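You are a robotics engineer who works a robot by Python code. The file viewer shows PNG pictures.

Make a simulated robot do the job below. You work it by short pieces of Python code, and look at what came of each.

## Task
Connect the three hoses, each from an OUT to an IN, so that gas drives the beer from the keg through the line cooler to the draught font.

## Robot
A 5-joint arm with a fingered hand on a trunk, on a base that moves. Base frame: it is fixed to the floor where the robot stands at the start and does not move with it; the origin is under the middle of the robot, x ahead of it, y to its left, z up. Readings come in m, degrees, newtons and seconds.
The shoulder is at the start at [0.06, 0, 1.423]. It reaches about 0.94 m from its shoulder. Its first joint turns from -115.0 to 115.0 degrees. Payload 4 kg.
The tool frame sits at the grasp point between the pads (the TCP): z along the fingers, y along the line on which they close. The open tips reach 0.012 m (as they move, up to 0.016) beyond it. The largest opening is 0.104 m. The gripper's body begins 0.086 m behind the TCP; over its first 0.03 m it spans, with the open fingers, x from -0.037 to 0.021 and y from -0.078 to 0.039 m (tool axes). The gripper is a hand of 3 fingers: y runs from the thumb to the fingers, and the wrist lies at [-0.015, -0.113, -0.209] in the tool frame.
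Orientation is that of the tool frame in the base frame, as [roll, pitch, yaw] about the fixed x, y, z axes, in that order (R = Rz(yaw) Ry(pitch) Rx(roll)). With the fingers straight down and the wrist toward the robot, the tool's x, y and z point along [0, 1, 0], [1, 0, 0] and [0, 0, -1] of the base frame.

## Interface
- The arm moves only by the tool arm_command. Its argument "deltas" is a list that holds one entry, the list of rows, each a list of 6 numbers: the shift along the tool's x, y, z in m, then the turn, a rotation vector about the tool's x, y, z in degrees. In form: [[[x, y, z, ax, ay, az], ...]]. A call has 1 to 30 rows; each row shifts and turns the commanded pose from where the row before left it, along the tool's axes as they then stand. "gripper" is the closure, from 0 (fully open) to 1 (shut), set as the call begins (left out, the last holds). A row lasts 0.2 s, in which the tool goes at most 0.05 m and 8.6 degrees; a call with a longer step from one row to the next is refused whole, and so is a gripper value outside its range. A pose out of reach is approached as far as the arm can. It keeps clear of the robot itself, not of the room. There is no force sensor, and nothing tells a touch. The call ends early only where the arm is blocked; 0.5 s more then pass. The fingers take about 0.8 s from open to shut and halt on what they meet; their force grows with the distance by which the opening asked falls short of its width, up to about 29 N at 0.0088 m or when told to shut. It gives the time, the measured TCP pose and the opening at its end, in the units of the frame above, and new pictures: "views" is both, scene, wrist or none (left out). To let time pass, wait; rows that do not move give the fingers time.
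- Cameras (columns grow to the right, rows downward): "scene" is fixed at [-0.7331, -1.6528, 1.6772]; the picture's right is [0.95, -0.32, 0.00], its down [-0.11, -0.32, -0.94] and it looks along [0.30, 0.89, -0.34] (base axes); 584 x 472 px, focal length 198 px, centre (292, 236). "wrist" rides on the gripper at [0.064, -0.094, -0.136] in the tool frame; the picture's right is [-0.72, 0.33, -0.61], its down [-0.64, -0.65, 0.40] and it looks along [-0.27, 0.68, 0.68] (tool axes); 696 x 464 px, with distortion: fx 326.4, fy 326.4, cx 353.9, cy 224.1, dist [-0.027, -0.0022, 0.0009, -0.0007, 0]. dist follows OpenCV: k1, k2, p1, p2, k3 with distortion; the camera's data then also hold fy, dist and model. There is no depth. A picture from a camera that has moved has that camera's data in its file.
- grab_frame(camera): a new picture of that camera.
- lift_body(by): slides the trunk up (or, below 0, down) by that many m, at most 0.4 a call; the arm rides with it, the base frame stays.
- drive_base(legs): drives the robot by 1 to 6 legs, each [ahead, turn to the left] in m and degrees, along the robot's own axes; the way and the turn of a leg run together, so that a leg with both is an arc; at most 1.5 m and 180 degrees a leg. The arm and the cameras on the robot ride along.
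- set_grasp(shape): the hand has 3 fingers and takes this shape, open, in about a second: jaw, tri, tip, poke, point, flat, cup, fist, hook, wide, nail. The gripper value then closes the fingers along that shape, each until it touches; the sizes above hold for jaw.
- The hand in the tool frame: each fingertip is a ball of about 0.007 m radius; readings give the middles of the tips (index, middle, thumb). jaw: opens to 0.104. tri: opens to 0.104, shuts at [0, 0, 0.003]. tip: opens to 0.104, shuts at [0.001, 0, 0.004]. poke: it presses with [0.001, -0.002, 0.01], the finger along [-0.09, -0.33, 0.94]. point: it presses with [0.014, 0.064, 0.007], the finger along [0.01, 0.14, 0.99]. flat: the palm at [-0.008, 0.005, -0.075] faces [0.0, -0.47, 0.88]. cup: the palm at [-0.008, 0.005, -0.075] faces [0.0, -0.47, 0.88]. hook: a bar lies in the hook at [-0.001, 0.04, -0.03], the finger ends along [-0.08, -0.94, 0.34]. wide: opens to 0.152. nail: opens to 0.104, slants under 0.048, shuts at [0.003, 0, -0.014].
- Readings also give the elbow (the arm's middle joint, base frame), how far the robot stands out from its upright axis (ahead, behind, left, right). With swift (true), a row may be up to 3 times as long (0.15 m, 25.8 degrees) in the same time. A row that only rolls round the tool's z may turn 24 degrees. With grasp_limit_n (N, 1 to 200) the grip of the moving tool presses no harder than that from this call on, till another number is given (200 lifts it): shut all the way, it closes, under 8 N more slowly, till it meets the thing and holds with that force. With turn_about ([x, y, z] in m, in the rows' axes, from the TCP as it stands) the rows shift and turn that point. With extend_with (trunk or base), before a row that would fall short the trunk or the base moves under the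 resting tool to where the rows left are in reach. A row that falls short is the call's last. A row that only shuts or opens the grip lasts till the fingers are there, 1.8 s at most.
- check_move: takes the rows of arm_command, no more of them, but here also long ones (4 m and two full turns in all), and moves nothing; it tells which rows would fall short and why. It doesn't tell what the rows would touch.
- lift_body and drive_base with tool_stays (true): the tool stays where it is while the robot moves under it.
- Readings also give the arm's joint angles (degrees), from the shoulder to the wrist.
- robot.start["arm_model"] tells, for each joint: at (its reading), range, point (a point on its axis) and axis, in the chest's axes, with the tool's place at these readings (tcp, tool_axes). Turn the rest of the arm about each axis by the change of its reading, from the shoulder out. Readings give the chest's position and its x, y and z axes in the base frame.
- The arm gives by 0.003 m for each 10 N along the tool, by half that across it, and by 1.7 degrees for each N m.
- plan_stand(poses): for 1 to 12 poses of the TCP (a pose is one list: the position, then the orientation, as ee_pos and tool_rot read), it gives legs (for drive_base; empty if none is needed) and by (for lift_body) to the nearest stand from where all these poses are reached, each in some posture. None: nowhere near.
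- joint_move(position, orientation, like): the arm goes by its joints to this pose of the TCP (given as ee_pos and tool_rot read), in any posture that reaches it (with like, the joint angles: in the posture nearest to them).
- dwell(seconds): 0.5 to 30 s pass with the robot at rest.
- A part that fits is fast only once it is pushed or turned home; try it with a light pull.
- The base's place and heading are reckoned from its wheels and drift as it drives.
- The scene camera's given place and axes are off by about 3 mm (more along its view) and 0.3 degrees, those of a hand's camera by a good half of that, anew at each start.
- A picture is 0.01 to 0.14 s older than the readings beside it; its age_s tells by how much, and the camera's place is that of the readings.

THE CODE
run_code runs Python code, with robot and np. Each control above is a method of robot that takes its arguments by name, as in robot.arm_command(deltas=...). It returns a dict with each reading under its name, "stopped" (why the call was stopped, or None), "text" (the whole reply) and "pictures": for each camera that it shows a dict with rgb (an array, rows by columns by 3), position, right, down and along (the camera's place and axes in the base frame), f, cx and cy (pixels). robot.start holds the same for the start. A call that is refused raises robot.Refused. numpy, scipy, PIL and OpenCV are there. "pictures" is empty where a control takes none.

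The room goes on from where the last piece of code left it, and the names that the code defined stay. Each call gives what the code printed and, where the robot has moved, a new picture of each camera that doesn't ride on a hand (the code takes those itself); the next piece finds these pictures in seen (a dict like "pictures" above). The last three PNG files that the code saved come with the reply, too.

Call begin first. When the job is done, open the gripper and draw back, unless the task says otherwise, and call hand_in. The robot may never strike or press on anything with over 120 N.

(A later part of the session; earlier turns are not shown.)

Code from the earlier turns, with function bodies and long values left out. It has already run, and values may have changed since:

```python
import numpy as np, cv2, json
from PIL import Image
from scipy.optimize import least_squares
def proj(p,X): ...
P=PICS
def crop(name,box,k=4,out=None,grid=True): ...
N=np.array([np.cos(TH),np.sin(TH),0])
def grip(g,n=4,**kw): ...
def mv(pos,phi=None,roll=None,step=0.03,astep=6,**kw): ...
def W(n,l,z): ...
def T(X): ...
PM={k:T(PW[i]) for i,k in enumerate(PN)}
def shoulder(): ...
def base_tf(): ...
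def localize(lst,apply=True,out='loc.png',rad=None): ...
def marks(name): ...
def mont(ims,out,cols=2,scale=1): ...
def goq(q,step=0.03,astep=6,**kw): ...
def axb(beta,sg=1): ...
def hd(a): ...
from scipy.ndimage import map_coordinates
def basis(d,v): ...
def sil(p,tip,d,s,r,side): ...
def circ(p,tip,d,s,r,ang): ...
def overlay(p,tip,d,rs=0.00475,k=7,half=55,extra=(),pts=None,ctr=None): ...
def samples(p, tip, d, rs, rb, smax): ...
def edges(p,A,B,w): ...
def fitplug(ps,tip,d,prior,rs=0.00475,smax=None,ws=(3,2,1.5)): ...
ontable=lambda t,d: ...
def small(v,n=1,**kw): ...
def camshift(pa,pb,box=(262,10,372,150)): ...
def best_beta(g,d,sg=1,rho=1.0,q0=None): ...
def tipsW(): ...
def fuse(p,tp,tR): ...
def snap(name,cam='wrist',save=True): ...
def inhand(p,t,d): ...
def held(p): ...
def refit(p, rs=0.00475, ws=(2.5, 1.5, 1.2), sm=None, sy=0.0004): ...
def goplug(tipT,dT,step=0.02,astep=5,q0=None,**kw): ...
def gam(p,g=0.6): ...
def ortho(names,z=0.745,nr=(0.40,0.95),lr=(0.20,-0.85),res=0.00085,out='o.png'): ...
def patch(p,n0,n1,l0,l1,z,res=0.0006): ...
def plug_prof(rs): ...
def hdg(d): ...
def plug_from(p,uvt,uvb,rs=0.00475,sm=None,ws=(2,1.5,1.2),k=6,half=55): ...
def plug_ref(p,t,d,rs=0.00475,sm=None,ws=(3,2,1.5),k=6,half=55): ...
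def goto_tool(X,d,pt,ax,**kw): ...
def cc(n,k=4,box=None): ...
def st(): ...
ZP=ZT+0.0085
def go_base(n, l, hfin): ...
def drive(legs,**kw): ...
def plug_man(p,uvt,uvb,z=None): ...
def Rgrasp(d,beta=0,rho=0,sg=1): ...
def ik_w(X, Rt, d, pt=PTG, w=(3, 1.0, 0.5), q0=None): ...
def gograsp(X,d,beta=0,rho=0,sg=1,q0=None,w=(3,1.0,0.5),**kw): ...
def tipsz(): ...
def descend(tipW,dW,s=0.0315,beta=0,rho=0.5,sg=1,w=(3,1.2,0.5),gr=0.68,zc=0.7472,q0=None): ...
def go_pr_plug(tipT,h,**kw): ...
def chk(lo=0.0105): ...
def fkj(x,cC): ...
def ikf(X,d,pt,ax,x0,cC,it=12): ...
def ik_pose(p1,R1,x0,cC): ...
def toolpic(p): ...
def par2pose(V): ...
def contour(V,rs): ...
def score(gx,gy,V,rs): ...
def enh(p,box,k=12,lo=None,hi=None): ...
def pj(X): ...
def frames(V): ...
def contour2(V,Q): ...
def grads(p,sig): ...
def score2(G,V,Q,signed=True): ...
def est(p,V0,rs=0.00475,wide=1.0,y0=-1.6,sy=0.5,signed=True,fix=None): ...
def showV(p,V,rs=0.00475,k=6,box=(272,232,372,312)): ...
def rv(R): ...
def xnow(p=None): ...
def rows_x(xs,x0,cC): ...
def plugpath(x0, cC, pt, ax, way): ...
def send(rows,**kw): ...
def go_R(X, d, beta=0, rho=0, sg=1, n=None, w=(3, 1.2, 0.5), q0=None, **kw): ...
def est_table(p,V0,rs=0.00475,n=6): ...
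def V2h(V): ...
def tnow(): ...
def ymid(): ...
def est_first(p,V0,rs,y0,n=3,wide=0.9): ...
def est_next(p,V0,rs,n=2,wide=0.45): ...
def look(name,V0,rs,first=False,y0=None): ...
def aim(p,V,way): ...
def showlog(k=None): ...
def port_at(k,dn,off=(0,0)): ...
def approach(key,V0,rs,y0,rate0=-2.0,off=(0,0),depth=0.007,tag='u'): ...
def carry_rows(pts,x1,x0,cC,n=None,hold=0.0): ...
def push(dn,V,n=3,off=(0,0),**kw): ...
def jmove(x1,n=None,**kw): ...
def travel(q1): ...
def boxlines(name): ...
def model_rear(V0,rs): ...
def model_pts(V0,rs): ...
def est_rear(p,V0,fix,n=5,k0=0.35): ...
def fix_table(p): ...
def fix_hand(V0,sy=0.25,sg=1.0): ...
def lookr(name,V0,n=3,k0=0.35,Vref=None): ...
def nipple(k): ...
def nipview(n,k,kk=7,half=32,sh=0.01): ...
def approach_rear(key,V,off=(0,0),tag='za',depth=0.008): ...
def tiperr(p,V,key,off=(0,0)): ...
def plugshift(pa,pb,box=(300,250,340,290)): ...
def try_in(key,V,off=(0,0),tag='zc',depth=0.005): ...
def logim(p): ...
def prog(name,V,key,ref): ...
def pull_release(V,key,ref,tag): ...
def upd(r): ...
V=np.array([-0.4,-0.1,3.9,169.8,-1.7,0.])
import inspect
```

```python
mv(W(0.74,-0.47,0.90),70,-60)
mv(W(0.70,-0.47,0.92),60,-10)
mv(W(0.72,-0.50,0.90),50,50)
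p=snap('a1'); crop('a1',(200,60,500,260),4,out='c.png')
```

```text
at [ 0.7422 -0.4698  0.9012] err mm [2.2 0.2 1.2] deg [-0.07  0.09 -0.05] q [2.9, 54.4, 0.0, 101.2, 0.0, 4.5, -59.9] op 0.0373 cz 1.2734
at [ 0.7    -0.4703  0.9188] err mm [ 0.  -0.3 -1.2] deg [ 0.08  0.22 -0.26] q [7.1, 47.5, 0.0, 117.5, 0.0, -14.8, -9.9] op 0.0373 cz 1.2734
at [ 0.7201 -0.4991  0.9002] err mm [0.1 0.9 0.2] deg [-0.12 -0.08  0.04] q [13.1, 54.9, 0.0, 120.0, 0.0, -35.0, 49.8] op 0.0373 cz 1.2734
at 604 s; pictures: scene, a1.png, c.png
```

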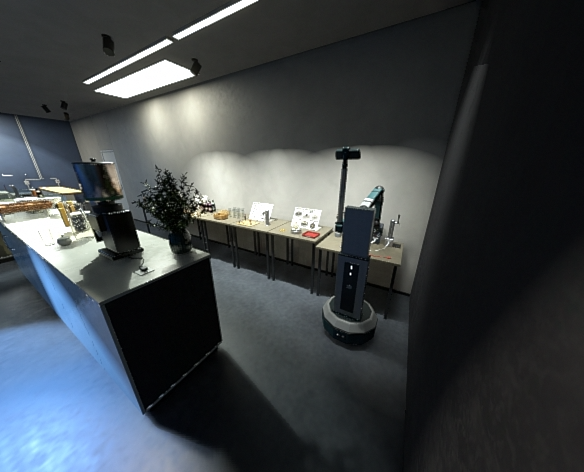

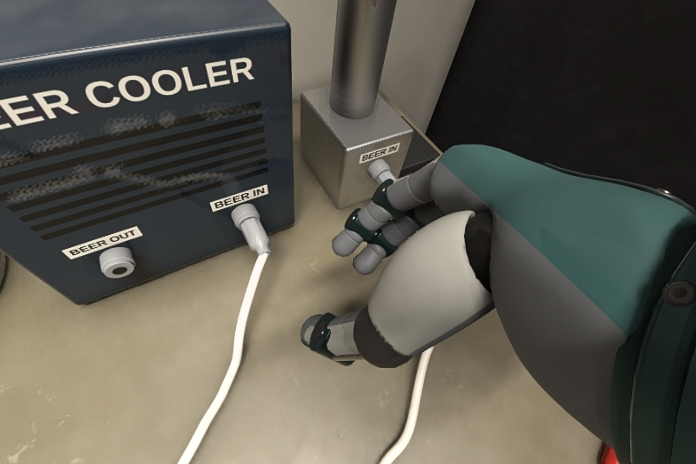

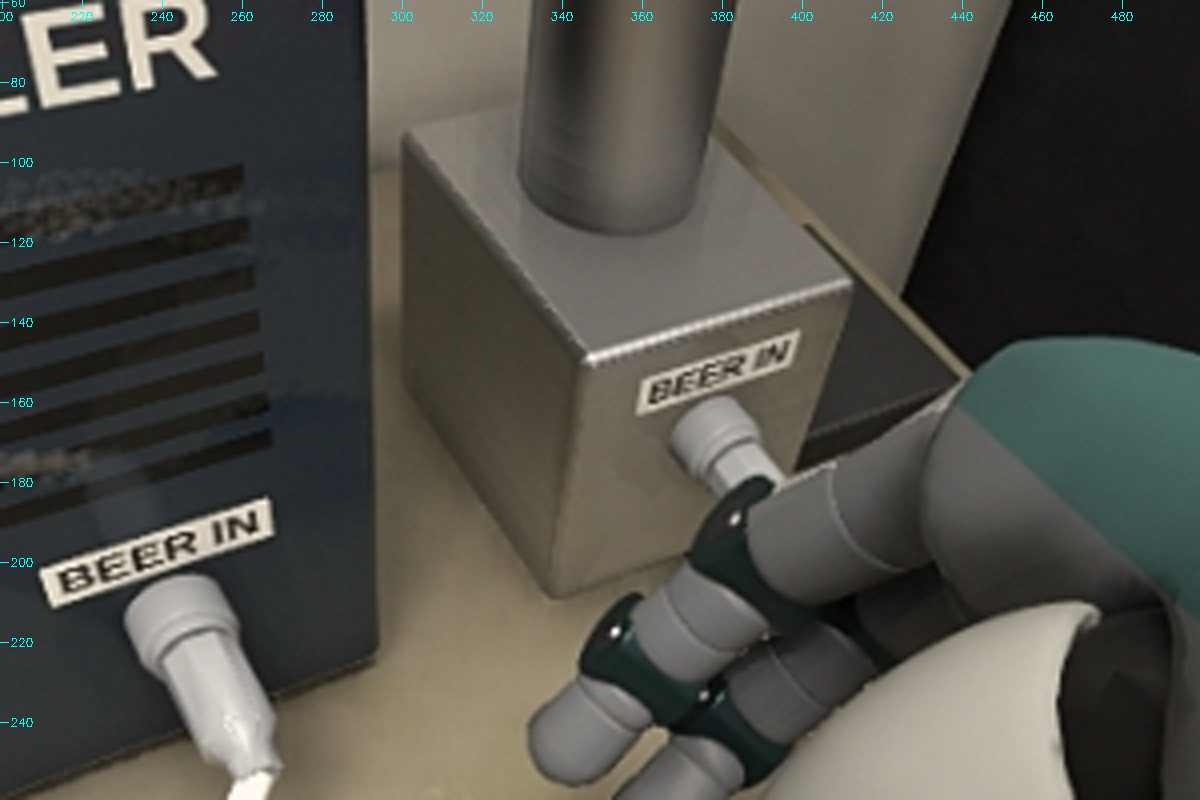

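```python
print(PM['CI'], T(PM['CI']))
im=overlay(p,port_at('CI',0.018),N,k=8,half=45)
print(type(im))
if hasattr(im,'save'): im.save('c.png')
else: Image.fromarray(im).save('c.png')
mv(W(0.60,-0.42,0.95),80,0); snap('a2',save=False)
mv(W(0.58,-0.28,0.95),80,0); snap('a3',save=False)
mv(W(0.58,-0.20,0.93),85,-20); snap('a4')
ortho(['a2','a3','a4'],z=0.746,nr=(0.42,0.90),lr=(0.05,-0.75),res=0.0007,out='o.png')
```

```text
[ 0.85   -0.4848  0.8013] [ 0.3047 -0.9083  0.8013]
<class 'numpy.ndarray'>
at [ 0.5992 -0.4204  0.9513] err mm [-0.8 -0.4  1.3] deg [-0.09  0.3   0.54] q [2.6, 38.1, 0.0, 124.9, 0.0, 7.2, -0.8] op 0.0373 cz 1.2734
at [ 0.582  -0.2814  0.9486] err mm [ 2.  -1.4 -1.4] deg [ 0.06 -0.51 -0.14] q [-18.4, 38.5, 0.0, 124.2, 0.0, 6.9, -0.2] op 0.0373 cz 1.2734
at [ 0.5804 -0.1998  0.931 ] err mm [0.4 0.2 1. ] deg [-0.16  0.28 -0.08] q [-30.8, 46.1, 0.0, 111.0, 0.0, 18.3, -19.9] op 0.0373 cz 1.2734
at 612 s; pictures: scene, c.png, a4.png, o.png
```

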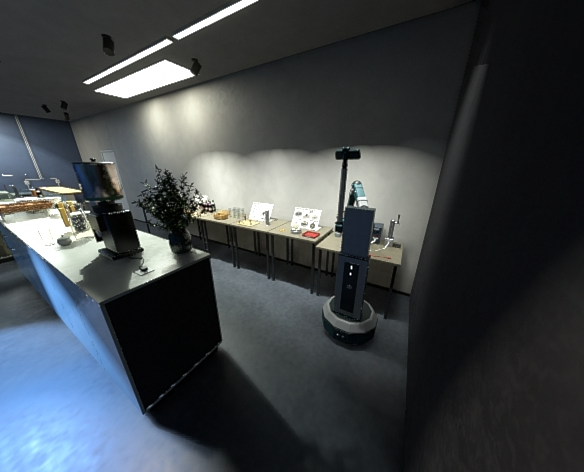

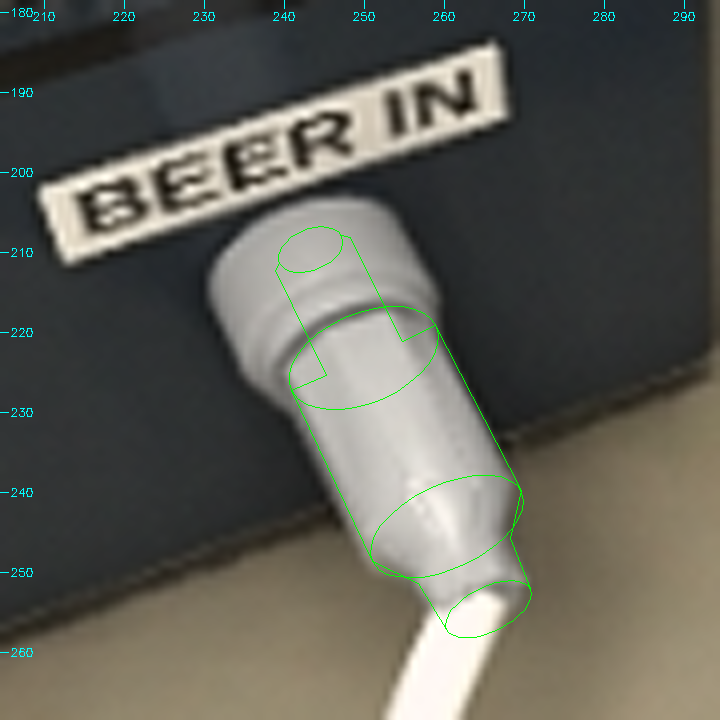

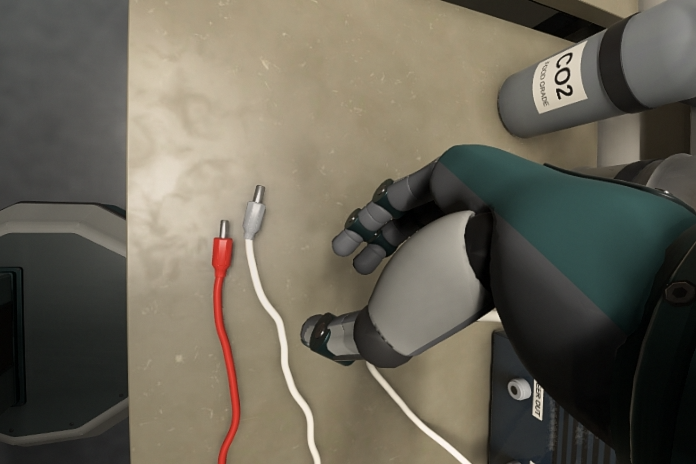

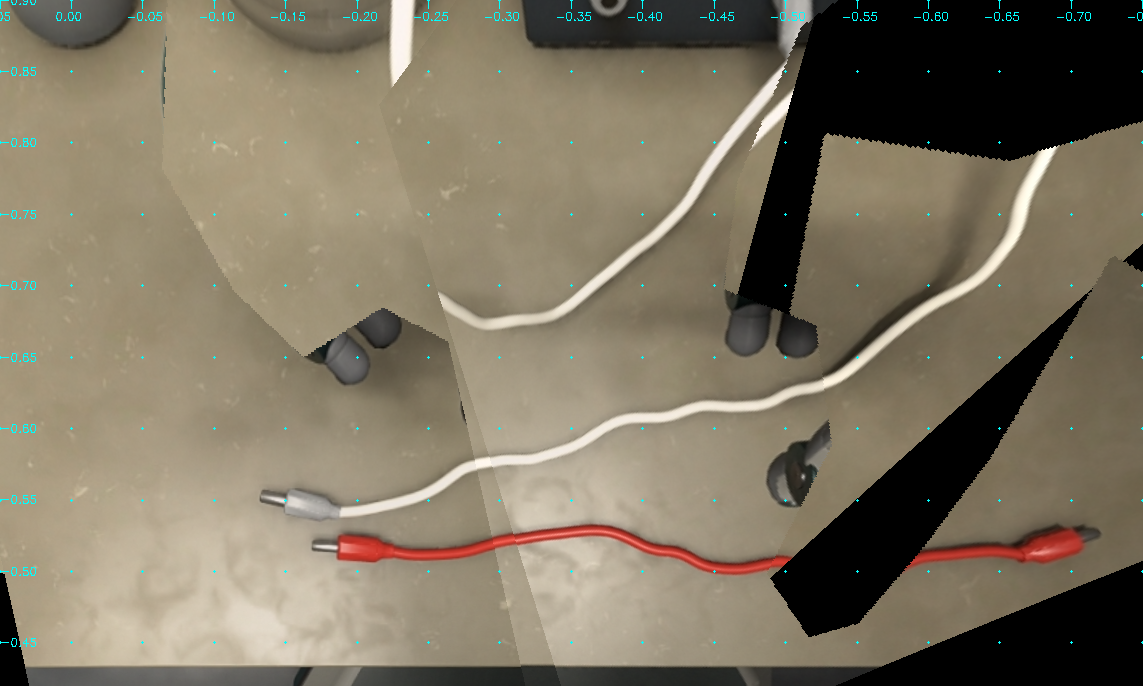

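```python
print(shoulder(),base_tf())
```

```text
[ 0.2162 -0.4166  1.2734] (array([ 0.1562, -0.4163]), np.float64(-0.3671545060475886))
at 612 s; pictures: none, as the robot has not moved
```

```python
mv(W(0.55,-0.30,1.02),75,0)
travel(0)
r=drive(go_base(0.217,-0.23,0))
```

```text
at [ 0.5494 -0.3018  1.0214] err mm [-0.6 -1.8  1.4] deg [ 0.05 -0.1  -0.26] q [-16.9, 21.7, 0.0, 137.0, 0.0, 6.1, -0.1] op 0.0373 cz 1.2734
jmove [ 0.6201 -0.2682  1.0996] [-17.0, 12.1, 0.0, 137.7, 0.0, -4.6, 20.1]
jmove [ 0.6448 -0.3926  1.101 ] [0.0, 11.6, 0.0, 138.2, 0.0, -4.9, 20.0]
[[0.0, 90.025], [0.187, 0.0], [0.0, -89.658]]
None (array([ 0.153, -0.226]), np.float64(-2.3438131251601737)) [ 0.213  -0.2284  1.2731] [ 0.6431 -0.2201  1.1029]
at 626 s; pictures: scene
```

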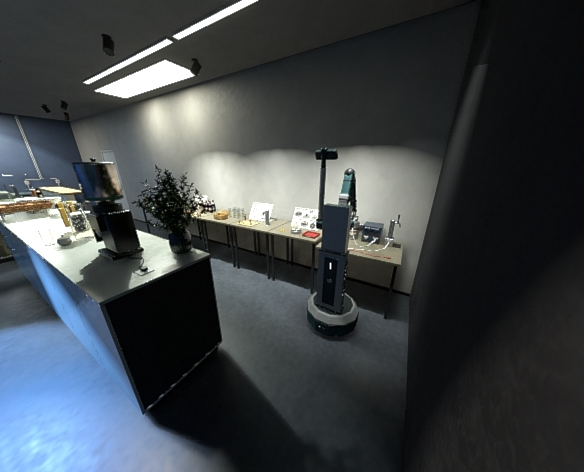

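```python
mv(W(0.66,-0.14,1.09),45,70); snap('b1',save=False)
mv(W(0.70,-0.08,1.08),50,80); snap('b2',save=False)
mv(W(0.62,-0.30,1.06),55,60); snap('b3',save=False)
mv(W(0.66,-0.42,0.94),55,55); snap('b4',save=False)
mv(W(0.73,-0.43,0.89),55,60); snap('b5',save=False)
mont([marks(n) for n in ['b1','b2','b3','b4','b5']],'m.png',cols=2)
for n in ['b1','b2','b3','b4','b5']: print(n,{k:np.round(proj(P[n],W(*PM[k]))).tolist() for k in ['GO','GI','CO']})
```

```text
at [ 0.6604 -0.1406  1.0886] err mm [ 0.4 -0.6 -1.4] deg [-0.1  -0.01 -0.01] q [-8.6, 18.8, 0.0, 144.0, 0.0, -27.7, 69.9] op 0.0373 cz 1.2731
at [ 0.7002 -0.0783  1.0808] err mm [0.2 1.7 0.8] deg [ 0.06  0.22 -0.1 ] q [-15.0, 24.5, 0.0, 132.0, 0.0, -16.4, 80.2] op 0.0373 cz 1.2731
at [ 0.6206 -0.3032  1.059 ] err mm [ 0.6 -3.2 -1. ] deg [-0.22 -0.41  0.06] q [13.3, 18.4, 0.0, 145.1, 0.0, -18.9, 59.6] op 0.0373 cz 1.2731
at [ 0.6593 -0.4172  0.9397] err mm [-0.7  2.8 -0.3] deg [0.32 0.51 0.1 ] q [25.1, 45.5, 0.0, 126.2, 0.0, -26.1, 55.2] op 0.0373 cz 1.2731
at [ 0.7286 -0.431   0.8908] err mm [-1.4 -1.   0.8] deg [-0.14 -0.24 -0.27] q [23.2, 57.5, 0.0, 109.7, 0.0, -22.5, 59.9] op 0.0373 cz 1.2731
b1 {'GO': [140.0, 218.0], 'GI': [281.0, 158.0], 'CO': [444.0, 201.0]}
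b2 {'GO': [202.0, 206.0], 'GI': [346.0, 129.0], 'CO': [496.0, 159.0]}
b3 {'GO': [-230.0, 308.0], 'GI': [-19.0, 191.0], 'CO': [280.0, 199.0]}
b4 {'GO': [-1052322.0, 330804.0], 'GI': [34378.0, -4022.0], 'CO': [164.0, 232.0]}
b5 {'GO': [-1338.0, 1060.0], 'GI': [-336030.0, 103729.0], 'CO': [181.0, 276.0]}
at 636 s; pictures: scene, m.png
```

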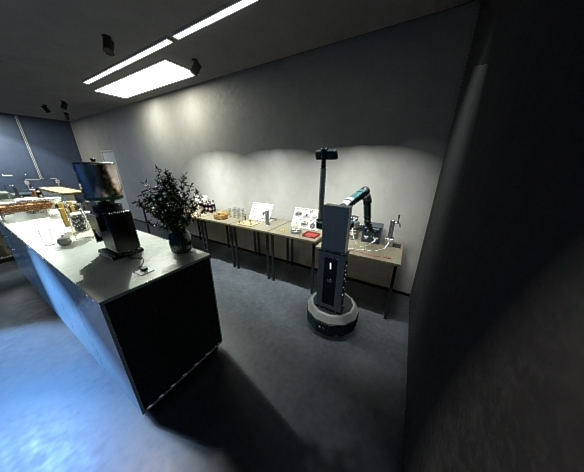

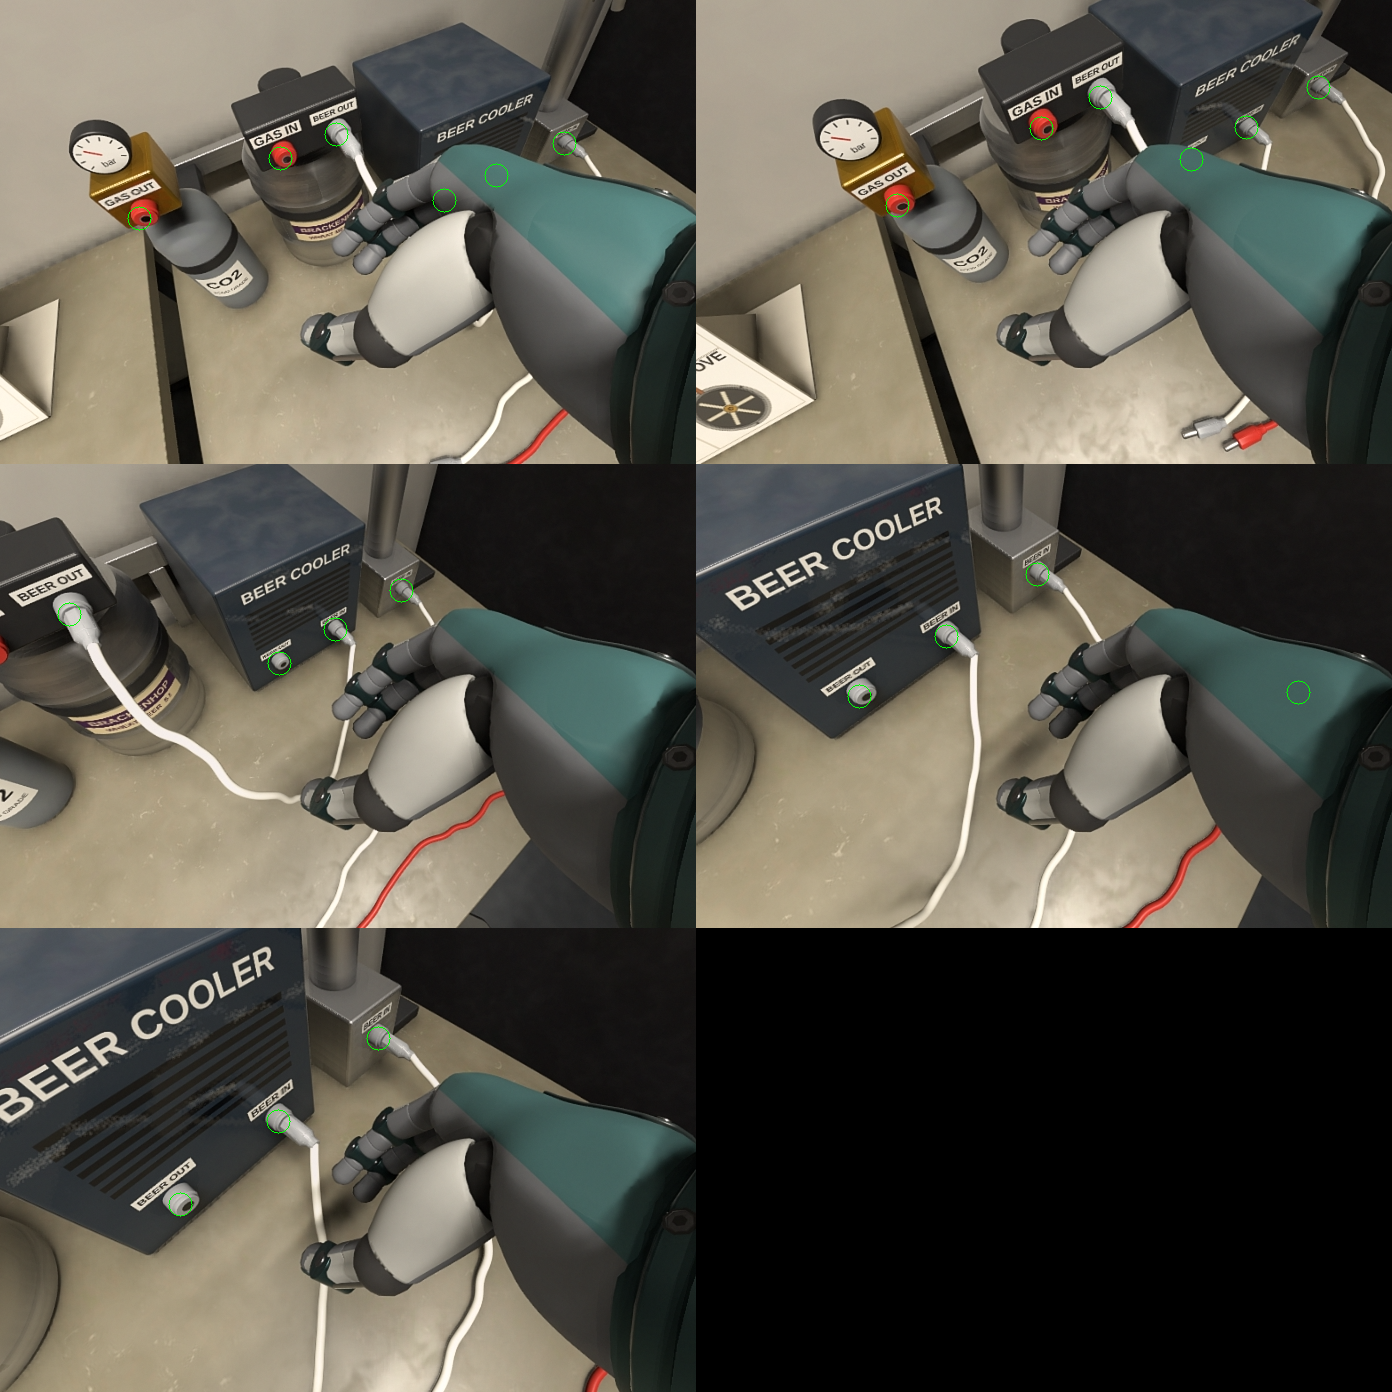

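```python
mv(W(0.77,-0.41,0.86),62,70); snap('b6',save=False)
print(proj(P['b6'],W(*PM['CO'])))
u6=proj(P['b6'],W(*PM['CO']))+np.array([7,2])
localize([('b1','GO',(146,219)),('b1','GI',(287,159)),('b2','GO',(207,207)),('b2','GI',(351,129)),('b3','CO',(283,201)),('b4','CO',(169,234)),('b5','CO',(187,278)),('b6','CO',tuple(u6))])
print(shoulder())
```

```text
at [ 0.7717 -0.4099  0.8601] err mm [1.7 0.1 0.1] deg [-0.08 -0.12  0.03] q [19.5, 63.6, 0.0, 97.2, 0.0, -9.0, 69.9] op 0.0373 cz 1.2731
[223.8895 273.3272]
shift mm [-4.6003 -3.8274 -0.1083] deg -0.3143522710016133 sd [0.335  0.2506 1.5507 0.3506] res [[-1.5, 0.0], [-1.1, -0.2], [0.6, 0.0], [0.2, 0.1], [0.4, -0.2], [-0.5, 0.4], [0.7, -0.6], [0.2, 0.1]] chi 8.212894112088108
[ 0.2173 -0.228   1.2731]
at 637 s; pictures: scene, loc.png
```

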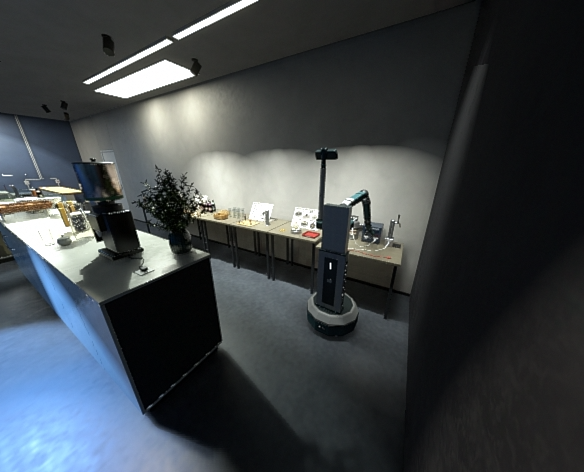

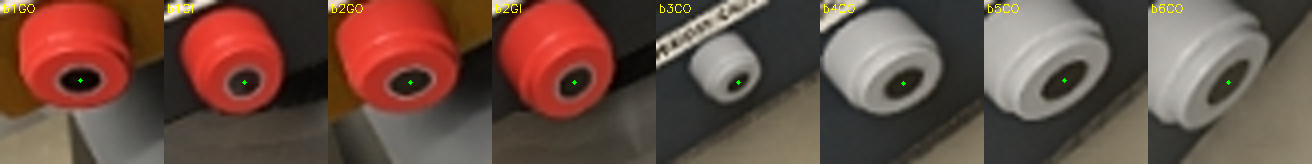

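```python
mv(W(0.64,-0.42,0.92),70,30); snap('b7',save=False)
mv(W(0.56,-0.32,0.92),80,10); snap('b8',save=False)
mv(W(0.55,-0.19,0.85),72,0); snap('b9')
from scipy.ndimage import distance_transform_edt
def hose_fit(names,init,nseg=24):
    DT={}
    for n in names:
        im=P[n]['rgb'].astype(int);m=(im.min(2)>205)
        m=cv2.morphologyEx(m.astype(np.uint8),cv2.MORPH_OPEN,np.ones((3,3),np.uint8))>0
        DT[n]=distance_transform_edt(~m)-distance_transform_edt(m)+5
    init=np.array(init);sl=np.r_[0,np.cumsum(np.linalg.norm(np.diff(init,axis=0),axis=1))]
    X0=np.stack([np.interp(np.linspace(0,sl[-1],nseg+1),sl,init[:,i]) for i in range(3)],1)
    def f(x):
        X=np.r_[X0[:1],x.reshape(-1,3),X0[-1:]];r=[]
        for n in names:
            p=P[n];uv=np.array([proj(p,W(*q)) for q in X]);ok=(uv[:,0]>2)&(uv[:,0]<693)&(uv[:,1]>2)&(uv[:,1]<461)&~((uv[:,0]>298)&(uv[:,1]>np.interp(uv[:,0],[298,335,440,696],[310,215,140,140]))&(uv[:,1]<np.interp(uv[:,0],[298,490,590],[365,365,464])))
            d=map_coordinates(DT[n],[np.clip(uv[:,1],0,463),np.clip(uv[:,0],0,695)],order=1);r.append(np.where(ok,np.sqrt(np.maximum(d,0)+1),1.5))
        s=np.linalg.norm(np.diff(X,axis=0),axis=1)
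        return np.r_[np.concatenate(r),(s-s.mean())/0.001,(np.diff(X,2,axis=0)/0.006).ravel(),np.maximum(0.746-X[:,2],0)/0.001]
    s=least_squares(f,X0[1:-1].ravel(),x_scale=0.01,diff_step=1e-3,max_nfev=40);return np.r_[X0[:1],s.x.reshape(-1,3),X0[-1:]]
HA=hose_fit(['b1','b3','b4','b5','b7','b8'],[(0.8125,-0.2117,1.0216),(0.76,-0.21,1.0),(0.70,-0.22,0.93),(0.67,-0.24,0.84),(0.66,-0.28,0.77),(0.68,-0.34,0.75),(0.74,-0.42,0.76),(0.8125,-0.4848,0.8013)])
print(np.round(HA,3))
ims=[]
for n in ['b3','b4','b7','b8']:
    im=P[n]['rgb'].copy()
    for q in HA:
        if (W(*q)-P[n]['position'])@P[n]['along']>0.03: cv2.circle(im,tuple(int(v) for v in np.clip(proj(P[n],W(*q)),-1e4,1e4)),3,(0,255,0),-1)
    ims.append(im)
mont(ims,'m.png',cols=2)
```

```text
at [ 0.6377 -0.4205  0.9207] err mm [-2.3 -0.5  0.7] deg [-0.06 -0.11  0.06] q [26.5, 46.3, 0.0, 118.0, 0.0, -4.3, 29.8] op 0.0373 cz 1.2731
at [ 0.5617 -0.3197  0.9198] err mm [ 1.7  0.3 -0.2] deg [ 0.18  0.41 -0.06] q [16.3, 41.8, 0.0, 129.0, 0.0, -0.5, 10.1] op 0.0373 cz 1.2731
at [ 0.55   -0.1904  0.8486] err mm [-0.  -0.4 -1.4] deg [-0.08 -0.31  0.06] q [-5.9, 54.3, 0.0, 132.1, 0.0, -24.7, -0.1] op 0.0373 cz 1.2731
[[ 0.812 -0.212  1.022]
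 [ 0.788 -0.21   1.017]
 [ 0.765 -0.212  1.009]
 [ 0.747 -0.214  0.992]
 [ 0.735 -0.222  0.972]
 [ 0.723 -0.228  0.95 ]
 [ 0.711 -0.23   0.929]
 [ 0.698 -0.232  0.907]
 [ 0.688 -0.241  0.886]
 [ 0.683 -0.252  0.864]
 [ 0.681 -0.263  0.842]
 [ 0.679 -0.278  0.821]
 [ 0.674 -0.296  0.804]
 [ 0.669 -0.313  0.788]
 [ 0.67  -0.327  0.769]
 [ 0.678 -0.341  0.754]
 [ 0.692 -0.358  0.745]
 [ 0.706 -0.375  0.747]
 [ 0.72  -0.392  0.754]
 [ 0.733 -0.411  0.759]
 [ 0.748 -0.427  0.765]
 [ 0.766 -0.44   0.773]
 [ 0.783 -0.454  0.782]
 [ 0.798 -0.469  0.792]
 [ 0.812 -0.485  0.801]]
at 644 s; pictures: scene, b9.png, m.png
```

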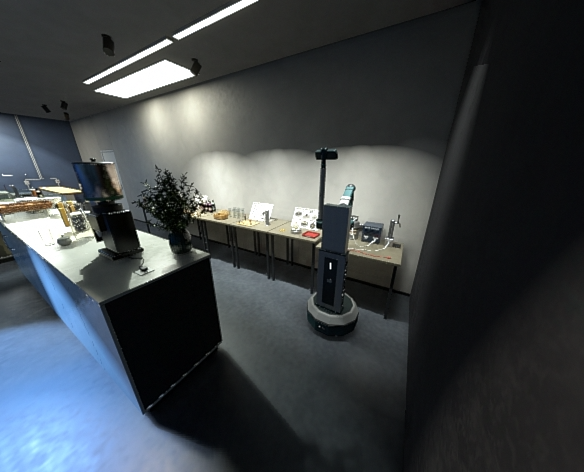

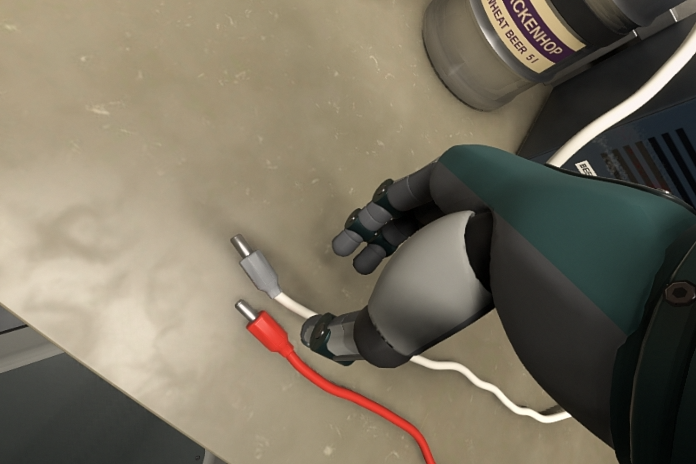

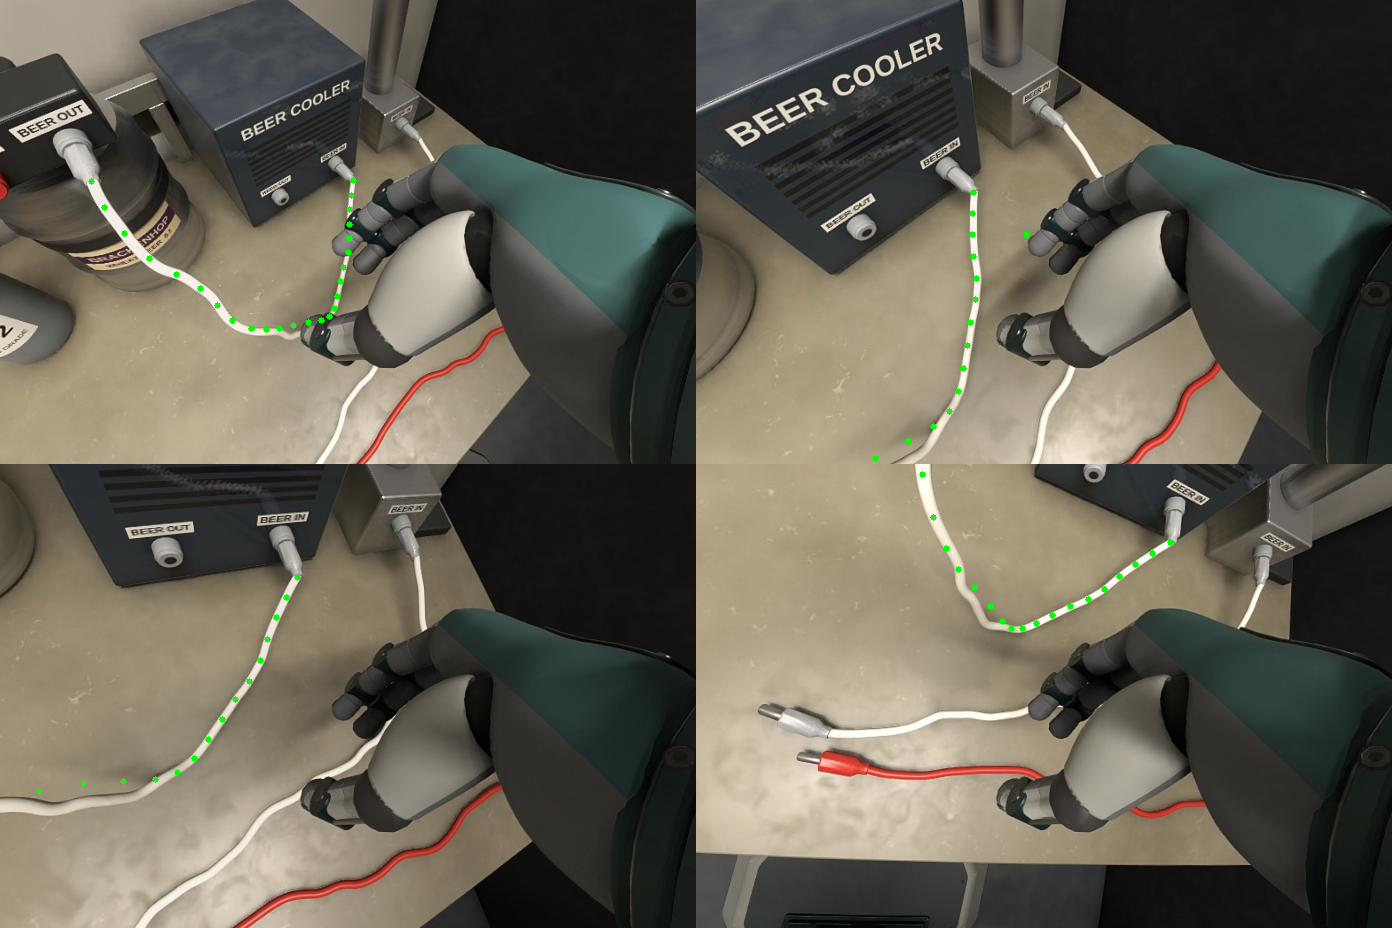

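```python
crop('b9',(210,220,330,370),7,out='c.png')
tW,dW=plug_man(P['b9'],(235.3,236),(277,295.5))
tr,dr=plug_man(P['b9'],(238,302),(291,354))
ortho(['b9'],z=ZP,nr=(0.48,0.62),lr=(-0.08,-0.28),res=0.0002,out='o.png')
```

```text
plug tip [ 0.5528 -0.1339  0.7498] hdg 76.9 len 0.0563
plug tip [ 0.518  -0.1691  0.7498] hdg 85.7 len 0.0582
at 644 s; pictures: c.png, o.png
```

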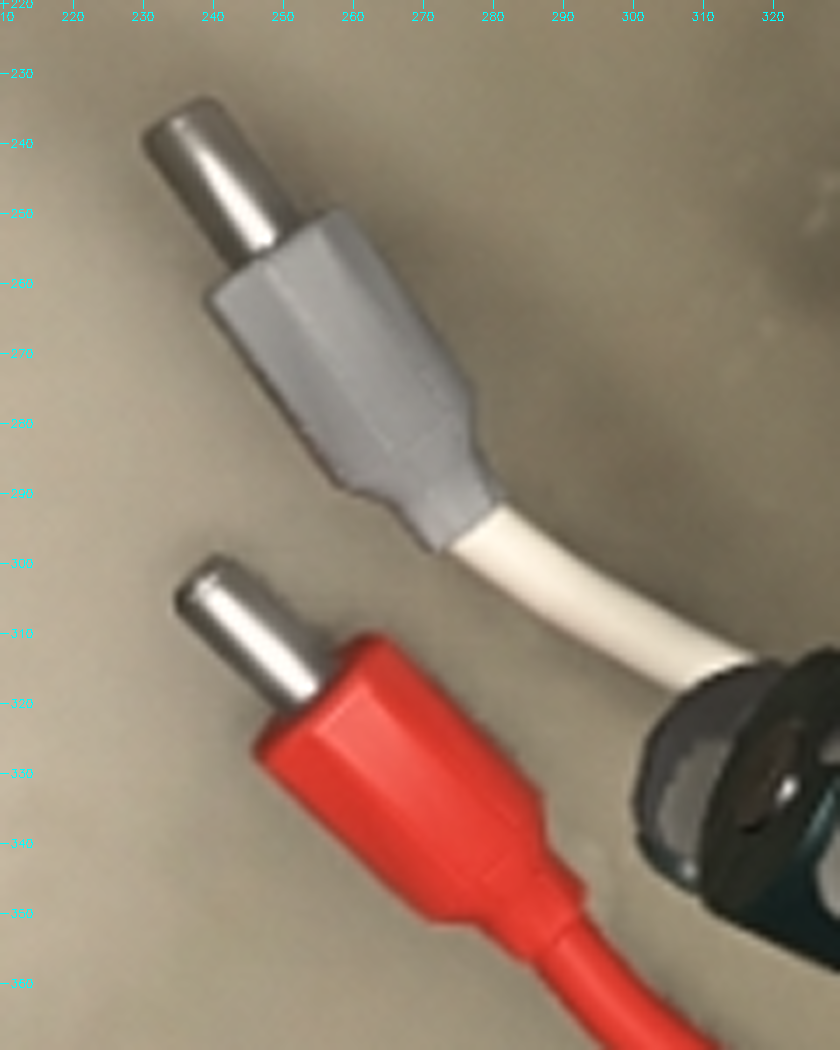

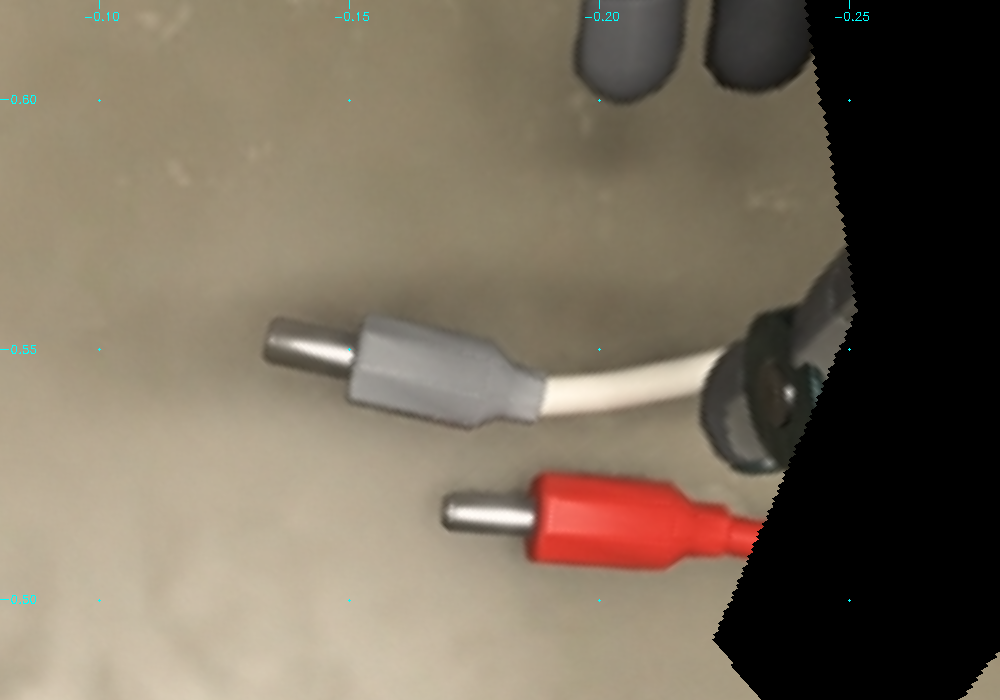

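```python
tW=W(0.5520,-0.1335,ZP);dW=hd(79)
g=tW-dW*0.021; d2=hd(84)
descend(g+d2*0.021,d2,s=0.021,beta=13,rho=0,sg=1,gr=0.72,zc=0.7500,q0=[-12,80,0,110,0,-45,0])
p=snap('c1');st()
```

```text
ori err (rho,beta,yaw) [-0.   0.5 -2. ] at [ 0.5487 -0.1545  0.7834] err mm [ 0.8  0.3 -0. ] deg [ 0.08  0.12 -0.09] q [-10.1, 76.0, 0.0, 130.6, 0.0, -65.3, 20.3] op 0.0307 cz 1.2731
ori err (rho,beta,yaw) [-0.   0.5 -2. ] at [ 0.5466 -0.1538  0.7603] err mm [-1.3  1.   0.9] deg [ 0.09  0.11 -0.05] q [-10.1, 80.3, 0.0, 127.1, 0.0, -66.1, 20.4] op 0.0307 cz 1.2731
[0.758  0.7545 0.7574]
ori err (rho,beta,yaw) [-0.   0.5 -2.1] at [ 0.5477 -0.1551  0.754 ] err mm [-0.2 -0.3  0.6] deg [-0.11  0.14 -0.04] q [-9.9, 81.3, 0.0, 126.0, 0.0, -66.0, 20.2] op 0.0308 cz 1.2731
[0.7516 0.7488 0.7511]
along [0.0134 0.0315 0.0211] across [ 0.0216  0.0201 -0.0234]
t 648.2 op 0.0308 [[0.0087, 0.0214, 0.0043], [-0.0096, 0.0206, 0.0032], [-0.0005, -0.0233, 0.0029]]
at 648 s; pictures: scene, c1.png
```

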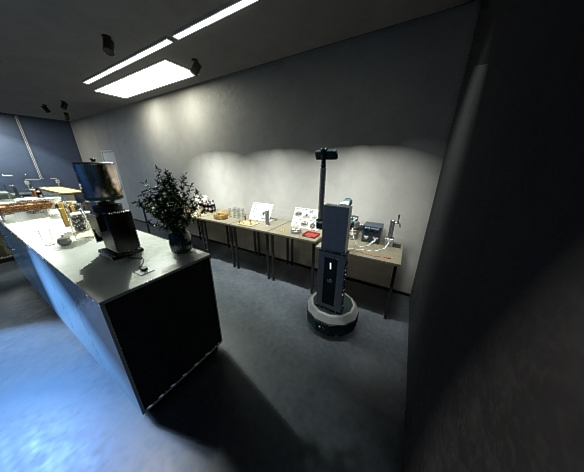

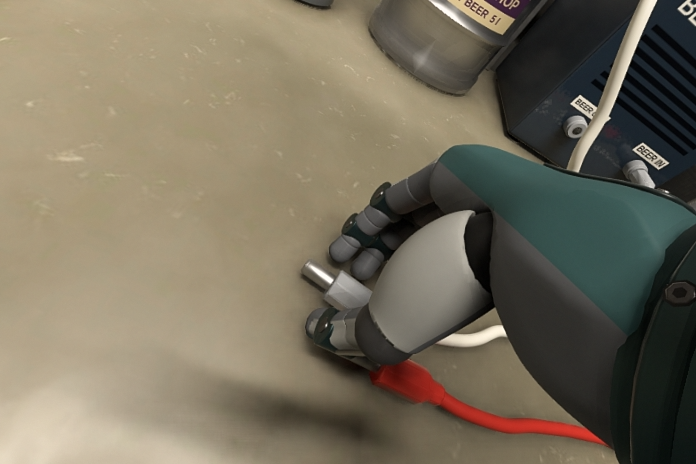

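```python
def hold_at(n,l,h,beta=13,z=0.7500,sg=1,rho=0,**kw):
    gograsp(W(n,l,z),hd(h),beta,rho,sg,w=(3,1.2,0.5),step=0.005,**kw)
hold_at(0.556,-0.158,84)
hold_at(0.563,-0.168,83)
hold_at(0.572,-0.169,83)
hold_at(0.565,-0.168,83)
print(tipsz())
p=snap('c2',save=False)
V,s=est_table(p,[0,ymid(),4,13,1,0],0.00475);print(np.round(V,1),s,ymid())
mont([P['c2']['rgb'],showV(p,V)[:464]],'m.png')
```

```text
ori err (rho,beta,yaw) [-0.   0.6 -2.7] at [ 0.5567 -0.1588  0.7534] err mm [ 0.8 -0.  -0. ] deg [-0.1  -0.14  0.12] q [-9.2, 80.9, 0.0, 125.0, 0.0, -64.8, 19.9] op 0.0301 cz 1.2731
ori err (rho,beta,yaw) [-0.   0.8 -3.3] at [ 0.5621 -0.168   0.7549] err mm [-0.8  0.7  1.5] deg [-0.12 -0.42  0.24] q [-7.5, 80.6, 0.0, 124.8, 0.0, -64.6, 19.6] op 0.03 cz 1.2731
ori err (rho,beta,yaw) [-0.   0.8 -3.5] at [ 0.572  -0.1691  0.753 ] err mm [ 0.1  0.6 -0.4] deg [ 0.04  0.15 -0.09] q [-7.1, 80.0, 0.0, 123.5, 0.0, -62.0, 19.8] op 0.0301 cz 1.2731
ori err (rho,beta,yaw) [-0.   0.8 -3.3] at [ 0.5653 -0.1703  0.7555] err mm [ 0.4 -1.6  2.1] deg [ 0.04 -0.15 -0.27] q [-7.1, 80.2, 0.0, 124.4, 0.0, -63.4, 19.8] op 0.0307 cz 1.2731
[0.7532 0.7493 0.7525]
[-2.3 -0.1  5.  12.2  2.2  3.5] 5.28233017034636 -0.10000000000000113
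at 652 s; pictures: scene, m.png
```

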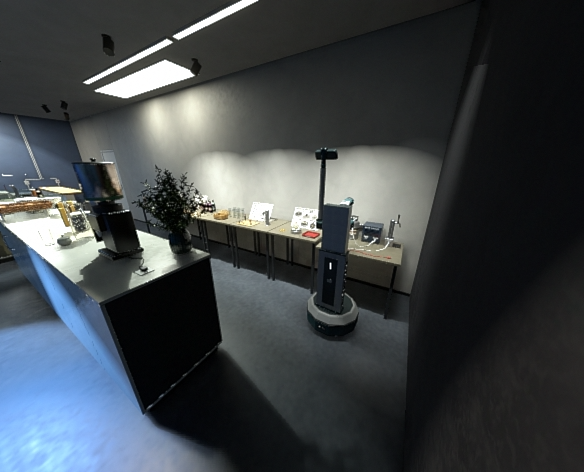

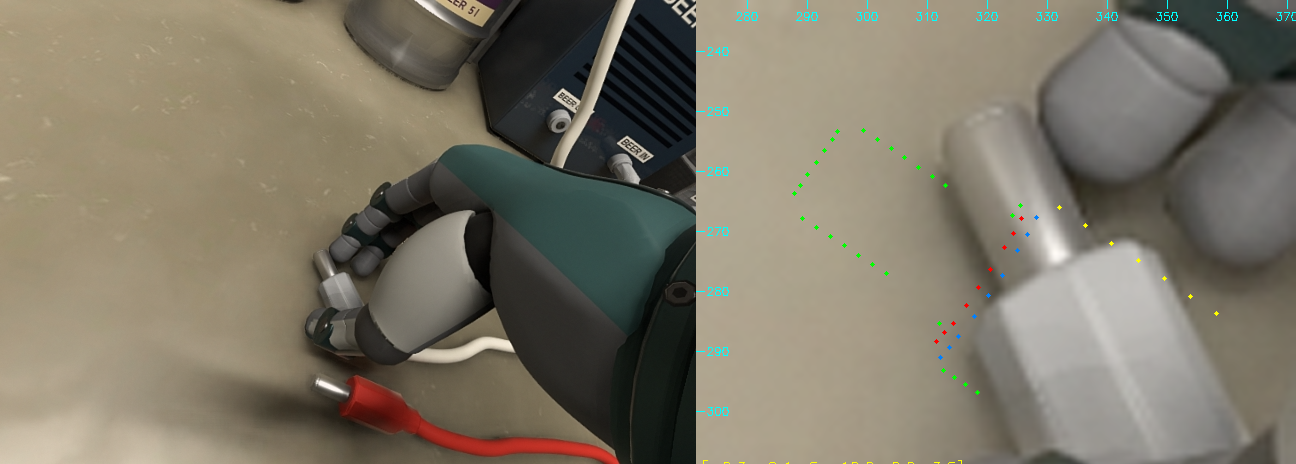

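```python
tW,dW=plug_man(P['c2'],(320.5,253),(344,303))
print([T(x) for x in tipsW()])
ortho(['c2'],z=ZP,nr=(0.48,0.62),lr=(-0.08,-0.28),res=0.0002,out='o.png')
```

```text
plug tip [ 0.5835 -0.1555  0.7498] hdg 40.3 len 0.0315
[array([ 0.588 , -0.165 ,  0.7532]), array([ 0.5884, -0.1818,  0.7493]), array([ 0.5424, -0.1659,  0.7525])]
at 652 s; pictures: o.png
```

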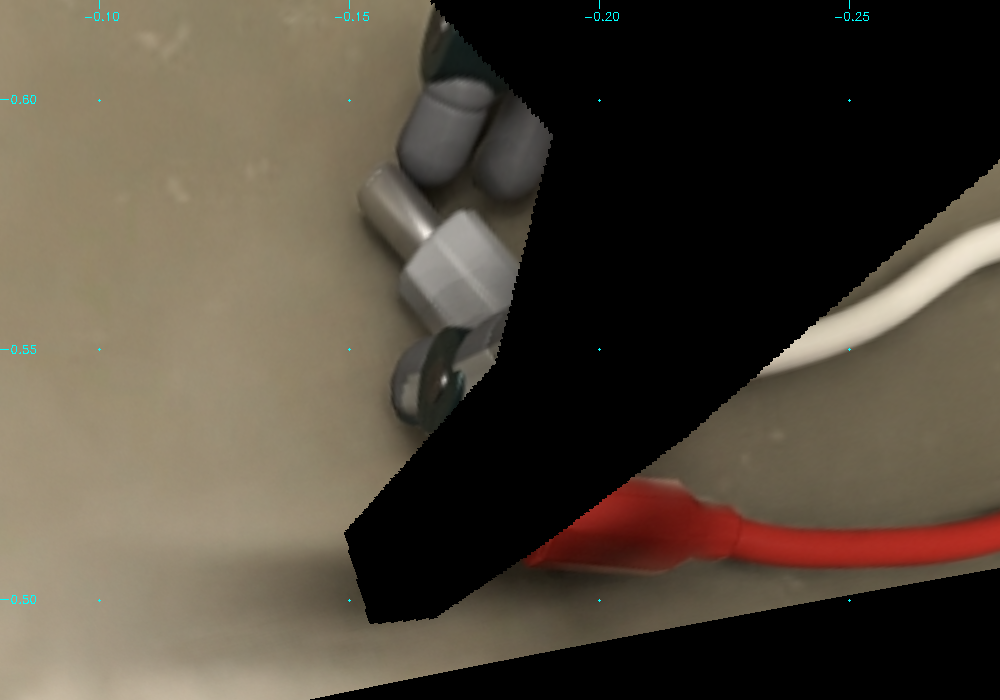

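```python
grip(0.66,n=2)
hold_at(0.566,-0.168,83,z=0.765);hold_at(0.566,-0.168,83,z=0.78)
mv(W(0.58,-0.235,0.82),72,0); snap('c3')
ortho(['c3'],z=ZP,nr=(0.48,0.64),lr=(-0.10,-0.33),res=0.0002,out='o.png')
```

```text
ori err (rho,beta,yaw) [-0.   0.8 -3.3] at [ 0.5641 -0.1683  0.7663] err mm [-1.7  0.4 -2.1] deg [-0.22  0.09 -0.02] q [-7.4, 78.2, 0.0, 126.5, 0.0, -63.3, 19.6] op 0.0371 cz 1.2731
ori err (rho,beta,yaw) [-0.   0.8 -3.3] at [ 0.5676 -0.169   0.784 ] err mm [ 1.7 -0.3  0.6] deg [-0.22  0.09 -0.02] q [-7.4, 75.1, 0.0, 128.8, 0.0, -62.6, 19.6] op 0.0371 cz 1.2731
at [ 0.5796 -0.2348  0.82  ] err mm [-0.4  0.2  0. ] deg [-0.11 -0.19  0.06] q [1.6, 60.0, 0.0, 124.6, 0.0, -22.7, -0.2] op 0.0371 cz 1.2731
at 658 s; pictures: scene, c3.png, o.png
```

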